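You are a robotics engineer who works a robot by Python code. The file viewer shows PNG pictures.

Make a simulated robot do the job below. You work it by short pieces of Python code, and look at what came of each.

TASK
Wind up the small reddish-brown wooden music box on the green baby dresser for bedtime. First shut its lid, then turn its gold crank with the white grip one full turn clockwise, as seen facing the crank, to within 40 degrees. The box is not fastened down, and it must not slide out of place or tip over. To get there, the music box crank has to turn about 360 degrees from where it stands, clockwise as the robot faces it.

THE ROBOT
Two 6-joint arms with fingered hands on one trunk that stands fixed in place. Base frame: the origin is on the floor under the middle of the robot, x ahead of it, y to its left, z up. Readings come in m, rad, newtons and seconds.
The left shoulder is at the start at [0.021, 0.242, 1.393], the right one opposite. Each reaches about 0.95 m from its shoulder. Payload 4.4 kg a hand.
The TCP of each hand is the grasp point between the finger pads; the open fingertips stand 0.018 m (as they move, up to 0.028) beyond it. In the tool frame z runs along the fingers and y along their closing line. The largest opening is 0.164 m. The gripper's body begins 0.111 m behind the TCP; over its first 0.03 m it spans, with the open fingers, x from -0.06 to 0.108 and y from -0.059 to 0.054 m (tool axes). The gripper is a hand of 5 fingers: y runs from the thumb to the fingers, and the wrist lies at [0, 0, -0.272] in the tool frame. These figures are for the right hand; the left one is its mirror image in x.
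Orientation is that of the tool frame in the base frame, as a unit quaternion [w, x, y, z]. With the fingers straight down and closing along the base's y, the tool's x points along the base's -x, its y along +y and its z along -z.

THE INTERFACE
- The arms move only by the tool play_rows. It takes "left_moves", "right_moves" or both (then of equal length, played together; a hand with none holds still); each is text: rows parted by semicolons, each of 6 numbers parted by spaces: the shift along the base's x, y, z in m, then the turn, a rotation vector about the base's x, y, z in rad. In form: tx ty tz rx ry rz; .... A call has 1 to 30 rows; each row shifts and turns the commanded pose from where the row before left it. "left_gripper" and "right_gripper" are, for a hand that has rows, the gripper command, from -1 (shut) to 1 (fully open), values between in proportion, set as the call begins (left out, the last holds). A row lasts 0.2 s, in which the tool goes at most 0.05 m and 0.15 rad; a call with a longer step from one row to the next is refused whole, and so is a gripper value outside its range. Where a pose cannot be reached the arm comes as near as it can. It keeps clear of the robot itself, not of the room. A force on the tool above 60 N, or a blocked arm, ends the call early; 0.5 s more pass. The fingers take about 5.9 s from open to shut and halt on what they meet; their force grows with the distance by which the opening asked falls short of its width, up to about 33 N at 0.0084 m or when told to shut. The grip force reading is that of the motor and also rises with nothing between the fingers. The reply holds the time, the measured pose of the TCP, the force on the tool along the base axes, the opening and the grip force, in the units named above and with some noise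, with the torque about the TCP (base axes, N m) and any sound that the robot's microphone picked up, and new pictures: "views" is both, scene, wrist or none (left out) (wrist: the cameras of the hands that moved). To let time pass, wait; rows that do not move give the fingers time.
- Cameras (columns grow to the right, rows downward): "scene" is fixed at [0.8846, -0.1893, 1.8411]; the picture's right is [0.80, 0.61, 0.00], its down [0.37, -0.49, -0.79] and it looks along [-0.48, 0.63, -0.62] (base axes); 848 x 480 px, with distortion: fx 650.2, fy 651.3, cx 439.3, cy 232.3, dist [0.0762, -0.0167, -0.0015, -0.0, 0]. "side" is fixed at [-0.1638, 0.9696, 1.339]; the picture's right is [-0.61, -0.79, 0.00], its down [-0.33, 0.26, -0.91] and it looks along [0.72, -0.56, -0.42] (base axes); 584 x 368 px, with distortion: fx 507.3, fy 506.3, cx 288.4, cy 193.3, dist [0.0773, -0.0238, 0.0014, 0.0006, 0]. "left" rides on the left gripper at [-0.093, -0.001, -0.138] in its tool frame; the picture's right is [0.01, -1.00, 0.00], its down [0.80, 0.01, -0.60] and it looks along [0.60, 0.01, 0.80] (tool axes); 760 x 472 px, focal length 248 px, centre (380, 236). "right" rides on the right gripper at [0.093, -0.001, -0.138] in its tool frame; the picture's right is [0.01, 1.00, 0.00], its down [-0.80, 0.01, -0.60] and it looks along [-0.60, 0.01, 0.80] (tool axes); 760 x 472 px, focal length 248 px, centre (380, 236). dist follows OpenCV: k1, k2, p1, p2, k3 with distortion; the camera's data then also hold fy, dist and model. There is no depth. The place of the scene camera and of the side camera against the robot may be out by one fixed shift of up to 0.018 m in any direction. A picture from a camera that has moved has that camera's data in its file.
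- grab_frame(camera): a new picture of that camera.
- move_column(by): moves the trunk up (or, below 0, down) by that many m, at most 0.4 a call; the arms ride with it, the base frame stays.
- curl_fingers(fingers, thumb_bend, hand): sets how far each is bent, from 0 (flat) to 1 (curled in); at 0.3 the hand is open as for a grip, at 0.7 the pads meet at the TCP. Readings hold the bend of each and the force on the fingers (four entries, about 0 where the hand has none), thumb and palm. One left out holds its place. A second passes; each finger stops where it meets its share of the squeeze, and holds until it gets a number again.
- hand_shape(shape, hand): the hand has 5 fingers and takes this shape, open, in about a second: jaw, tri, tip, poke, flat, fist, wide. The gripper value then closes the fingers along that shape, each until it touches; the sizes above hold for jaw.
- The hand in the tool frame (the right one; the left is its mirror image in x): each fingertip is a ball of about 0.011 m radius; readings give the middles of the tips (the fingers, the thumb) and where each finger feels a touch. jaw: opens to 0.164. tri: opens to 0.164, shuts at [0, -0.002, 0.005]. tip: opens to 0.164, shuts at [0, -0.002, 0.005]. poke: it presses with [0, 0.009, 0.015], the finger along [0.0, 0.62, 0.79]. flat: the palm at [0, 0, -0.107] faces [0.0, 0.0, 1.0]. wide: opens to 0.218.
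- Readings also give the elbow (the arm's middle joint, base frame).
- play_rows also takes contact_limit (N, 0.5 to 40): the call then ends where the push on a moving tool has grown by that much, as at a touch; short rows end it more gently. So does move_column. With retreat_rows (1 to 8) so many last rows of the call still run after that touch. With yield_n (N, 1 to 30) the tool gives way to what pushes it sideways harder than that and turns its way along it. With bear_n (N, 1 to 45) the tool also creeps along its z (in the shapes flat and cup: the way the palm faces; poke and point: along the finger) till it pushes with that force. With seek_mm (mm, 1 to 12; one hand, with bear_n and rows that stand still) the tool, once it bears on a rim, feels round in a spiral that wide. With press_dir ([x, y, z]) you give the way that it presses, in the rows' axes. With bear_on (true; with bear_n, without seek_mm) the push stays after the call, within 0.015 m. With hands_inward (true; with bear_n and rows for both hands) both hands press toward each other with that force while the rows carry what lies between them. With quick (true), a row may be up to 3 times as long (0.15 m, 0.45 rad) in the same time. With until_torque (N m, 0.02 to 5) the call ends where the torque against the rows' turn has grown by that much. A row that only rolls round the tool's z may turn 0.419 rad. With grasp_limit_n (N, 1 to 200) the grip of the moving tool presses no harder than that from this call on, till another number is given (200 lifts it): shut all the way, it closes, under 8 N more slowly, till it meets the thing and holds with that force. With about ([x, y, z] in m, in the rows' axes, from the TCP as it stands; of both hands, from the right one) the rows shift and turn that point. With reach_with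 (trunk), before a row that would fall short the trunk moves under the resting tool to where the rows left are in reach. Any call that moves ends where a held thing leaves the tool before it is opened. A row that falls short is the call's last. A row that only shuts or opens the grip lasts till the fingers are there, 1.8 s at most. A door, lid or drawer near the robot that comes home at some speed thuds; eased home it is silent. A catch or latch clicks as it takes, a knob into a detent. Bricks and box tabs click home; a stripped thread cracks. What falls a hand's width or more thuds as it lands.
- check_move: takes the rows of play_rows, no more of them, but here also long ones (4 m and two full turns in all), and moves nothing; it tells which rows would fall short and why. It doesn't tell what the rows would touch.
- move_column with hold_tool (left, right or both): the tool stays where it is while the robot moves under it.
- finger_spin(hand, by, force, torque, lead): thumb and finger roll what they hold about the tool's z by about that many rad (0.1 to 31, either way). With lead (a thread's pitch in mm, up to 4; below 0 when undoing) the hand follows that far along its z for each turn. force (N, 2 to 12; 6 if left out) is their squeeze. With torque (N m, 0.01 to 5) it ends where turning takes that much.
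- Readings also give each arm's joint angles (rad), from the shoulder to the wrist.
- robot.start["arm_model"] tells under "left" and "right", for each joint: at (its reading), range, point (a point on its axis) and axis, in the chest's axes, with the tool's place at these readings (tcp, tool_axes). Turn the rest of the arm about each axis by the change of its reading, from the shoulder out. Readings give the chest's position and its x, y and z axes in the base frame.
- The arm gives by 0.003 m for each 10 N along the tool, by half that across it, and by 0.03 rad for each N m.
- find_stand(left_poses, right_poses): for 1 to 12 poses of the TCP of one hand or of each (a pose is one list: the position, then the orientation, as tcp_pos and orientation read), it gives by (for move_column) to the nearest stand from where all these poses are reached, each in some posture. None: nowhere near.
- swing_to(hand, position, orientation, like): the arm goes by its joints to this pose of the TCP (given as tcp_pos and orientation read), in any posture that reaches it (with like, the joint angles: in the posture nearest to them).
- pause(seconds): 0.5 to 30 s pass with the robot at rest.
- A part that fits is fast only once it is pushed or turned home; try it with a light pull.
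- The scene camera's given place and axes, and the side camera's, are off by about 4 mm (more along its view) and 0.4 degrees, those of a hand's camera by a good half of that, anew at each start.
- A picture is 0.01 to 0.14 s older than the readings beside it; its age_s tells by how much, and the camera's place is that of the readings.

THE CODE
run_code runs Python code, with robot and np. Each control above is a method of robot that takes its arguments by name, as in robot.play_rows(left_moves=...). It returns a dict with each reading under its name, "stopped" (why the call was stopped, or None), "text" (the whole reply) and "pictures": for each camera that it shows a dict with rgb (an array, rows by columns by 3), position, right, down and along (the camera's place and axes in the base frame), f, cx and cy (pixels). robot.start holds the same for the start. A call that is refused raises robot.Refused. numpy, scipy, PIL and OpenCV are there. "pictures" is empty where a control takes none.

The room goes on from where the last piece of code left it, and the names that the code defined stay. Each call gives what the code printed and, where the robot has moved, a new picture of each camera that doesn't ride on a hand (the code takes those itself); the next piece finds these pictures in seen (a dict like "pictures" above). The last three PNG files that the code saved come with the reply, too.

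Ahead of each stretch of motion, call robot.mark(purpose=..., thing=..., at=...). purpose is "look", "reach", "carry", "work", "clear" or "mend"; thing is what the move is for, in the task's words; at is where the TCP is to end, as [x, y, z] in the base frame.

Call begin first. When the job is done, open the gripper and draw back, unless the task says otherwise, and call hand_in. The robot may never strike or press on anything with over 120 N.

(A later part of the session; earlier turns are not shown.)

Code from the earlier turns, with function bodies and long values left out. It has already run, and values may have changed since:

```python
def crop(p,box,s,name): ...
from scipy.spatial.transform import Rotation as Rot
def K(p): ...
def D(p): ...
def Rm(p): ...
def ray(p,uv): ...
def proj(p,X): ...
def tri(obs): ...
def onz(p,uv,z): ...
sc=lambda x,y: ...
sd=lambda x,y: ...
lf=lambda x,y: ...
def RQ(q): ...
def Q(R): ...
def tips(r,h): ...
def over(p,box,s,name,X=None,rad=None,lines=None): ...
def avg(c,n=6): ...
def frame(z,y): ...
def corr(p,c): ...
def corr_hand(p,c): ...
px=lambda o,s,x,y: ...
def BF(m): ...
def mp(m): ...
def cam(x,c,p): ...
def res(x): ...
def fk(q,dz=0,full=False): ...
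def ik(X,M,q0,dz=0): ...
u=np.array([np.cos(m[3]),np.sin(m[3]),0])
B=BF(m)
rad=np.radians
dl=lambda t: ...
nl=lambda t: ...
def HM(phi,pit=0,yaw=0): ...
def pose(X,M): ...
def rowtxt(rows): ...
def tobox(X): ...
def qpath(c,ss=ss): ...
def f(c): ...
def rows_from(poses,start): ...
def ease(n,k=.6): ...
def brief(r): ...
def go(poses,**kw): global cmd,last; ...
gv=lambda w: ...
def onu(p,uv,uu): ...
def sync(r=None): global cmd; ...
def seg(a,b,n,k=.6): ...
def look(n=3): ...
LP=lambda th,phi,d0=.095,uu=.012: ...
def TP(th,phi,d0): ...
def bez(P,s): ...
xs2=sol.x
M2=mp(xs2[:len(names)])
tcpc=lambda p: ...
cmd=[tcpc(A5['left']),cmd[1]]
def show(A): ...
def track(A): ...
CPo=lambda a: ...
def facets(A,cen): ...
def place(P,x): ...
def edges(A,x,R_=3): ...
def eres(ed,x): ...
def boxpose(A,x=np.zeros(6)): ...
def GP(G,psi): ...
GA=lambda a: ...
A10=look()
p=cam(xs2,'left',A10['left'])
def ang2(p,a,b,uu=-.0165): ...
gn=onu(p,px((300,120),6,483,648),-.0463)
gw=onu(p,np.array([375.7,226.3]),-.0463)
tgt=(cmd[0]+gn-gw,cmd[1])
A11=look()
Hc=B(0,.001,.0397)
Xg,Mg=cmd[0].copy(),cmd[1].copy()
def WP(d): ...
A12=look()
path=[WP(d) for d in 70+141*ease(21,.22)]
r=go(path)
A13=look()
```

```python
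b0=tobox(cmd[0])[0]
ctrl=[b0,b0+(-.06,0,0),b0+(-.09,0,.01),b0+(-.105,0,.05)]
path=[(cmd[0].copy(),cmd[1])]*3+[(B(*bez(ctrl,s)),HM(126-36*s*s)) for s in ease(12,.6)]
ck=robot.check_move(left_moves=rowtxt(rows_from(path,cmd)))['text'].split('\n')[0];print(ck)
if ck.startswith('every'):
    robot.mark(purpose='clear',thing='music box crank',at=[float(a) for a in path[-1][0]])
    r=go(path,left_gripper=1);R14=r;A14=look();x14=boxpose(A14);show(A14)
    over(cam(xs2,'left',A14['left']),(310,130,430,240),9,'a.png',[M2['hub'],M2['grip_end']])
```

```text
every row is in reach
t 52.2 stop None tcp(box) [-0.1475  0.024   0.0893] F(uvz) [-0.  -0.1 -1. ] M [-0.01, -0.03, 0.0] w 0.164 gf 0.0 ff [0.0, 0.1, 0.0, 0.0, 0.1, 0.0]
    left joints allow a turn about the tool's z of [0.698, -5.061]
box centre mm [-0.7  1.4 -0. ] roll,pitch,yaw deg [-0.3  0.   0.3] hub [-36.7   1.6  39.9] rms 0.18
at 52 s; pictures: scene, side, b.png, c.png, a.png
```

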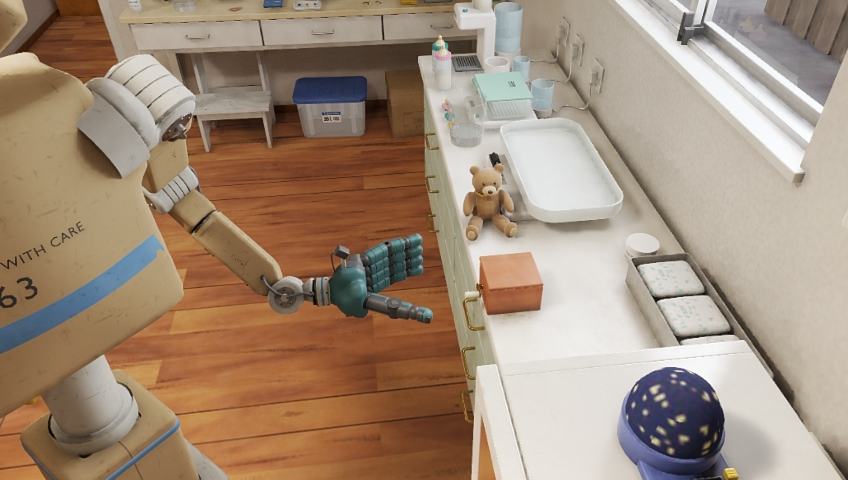

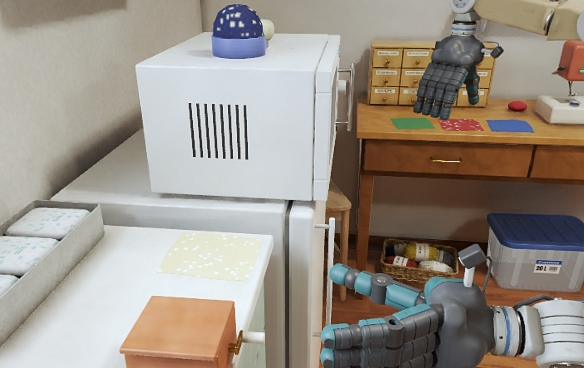

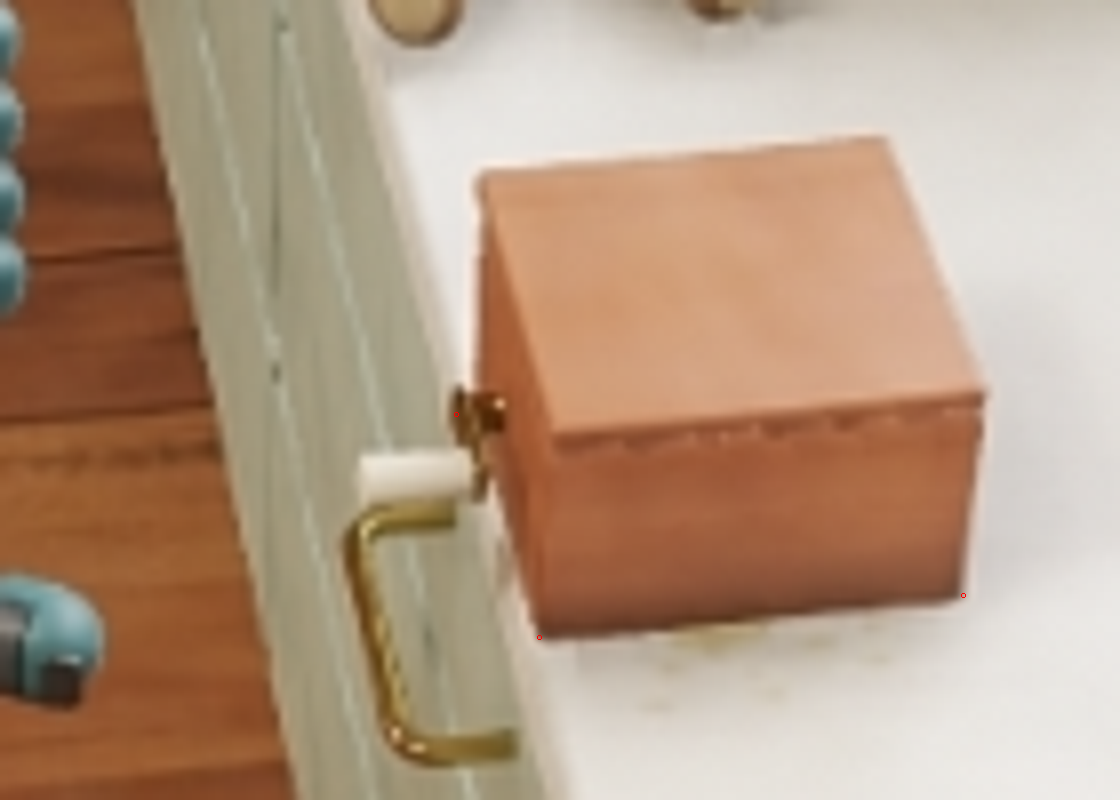

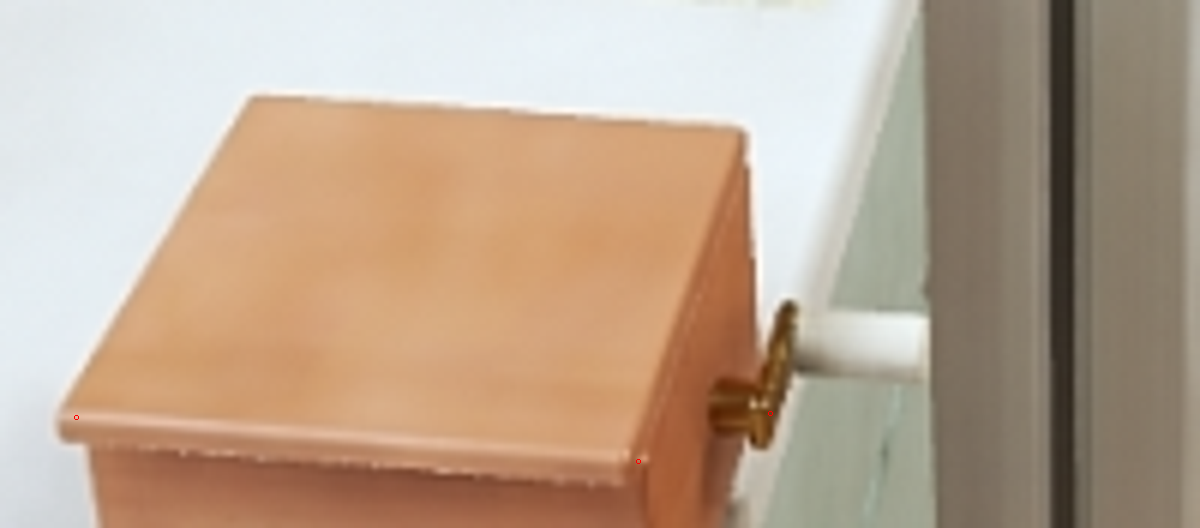

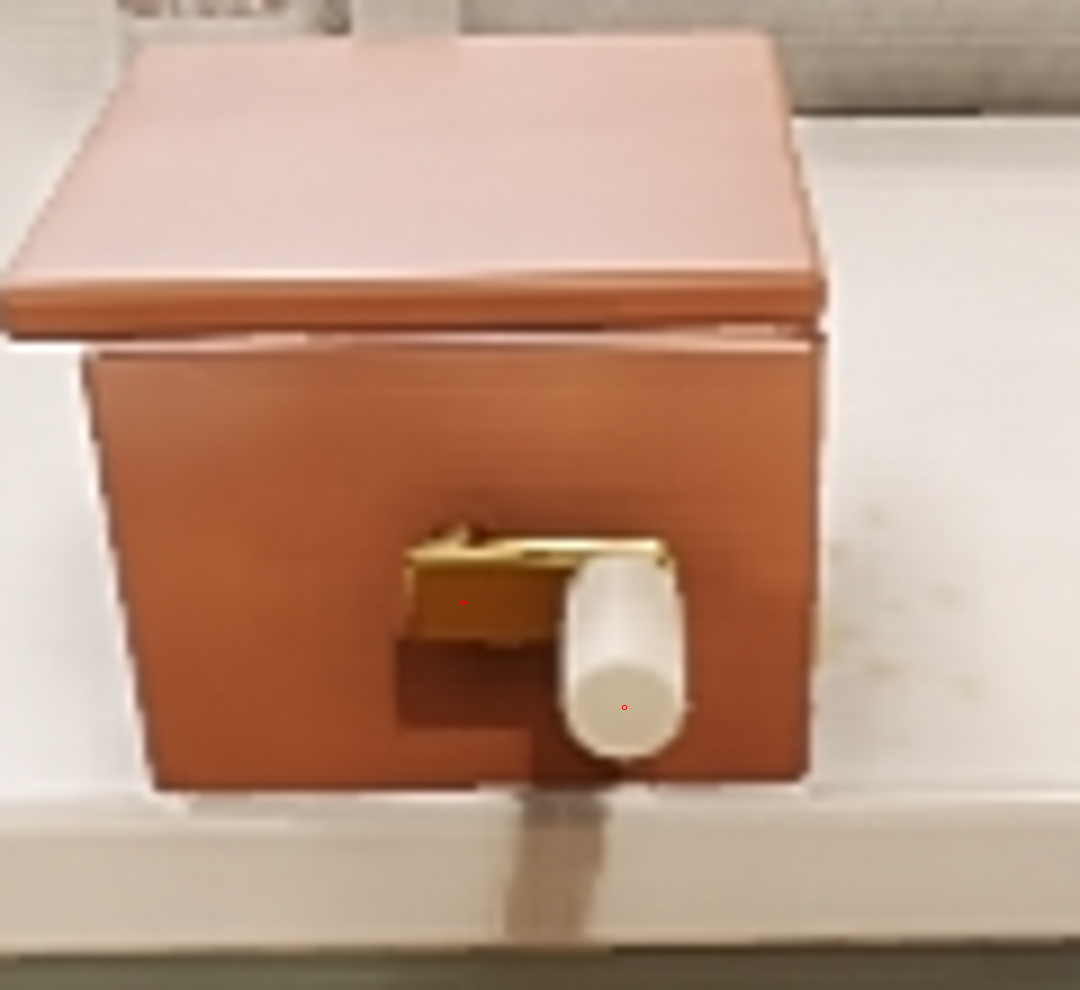

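Request:
hand_in()

```text
Handed in.
```

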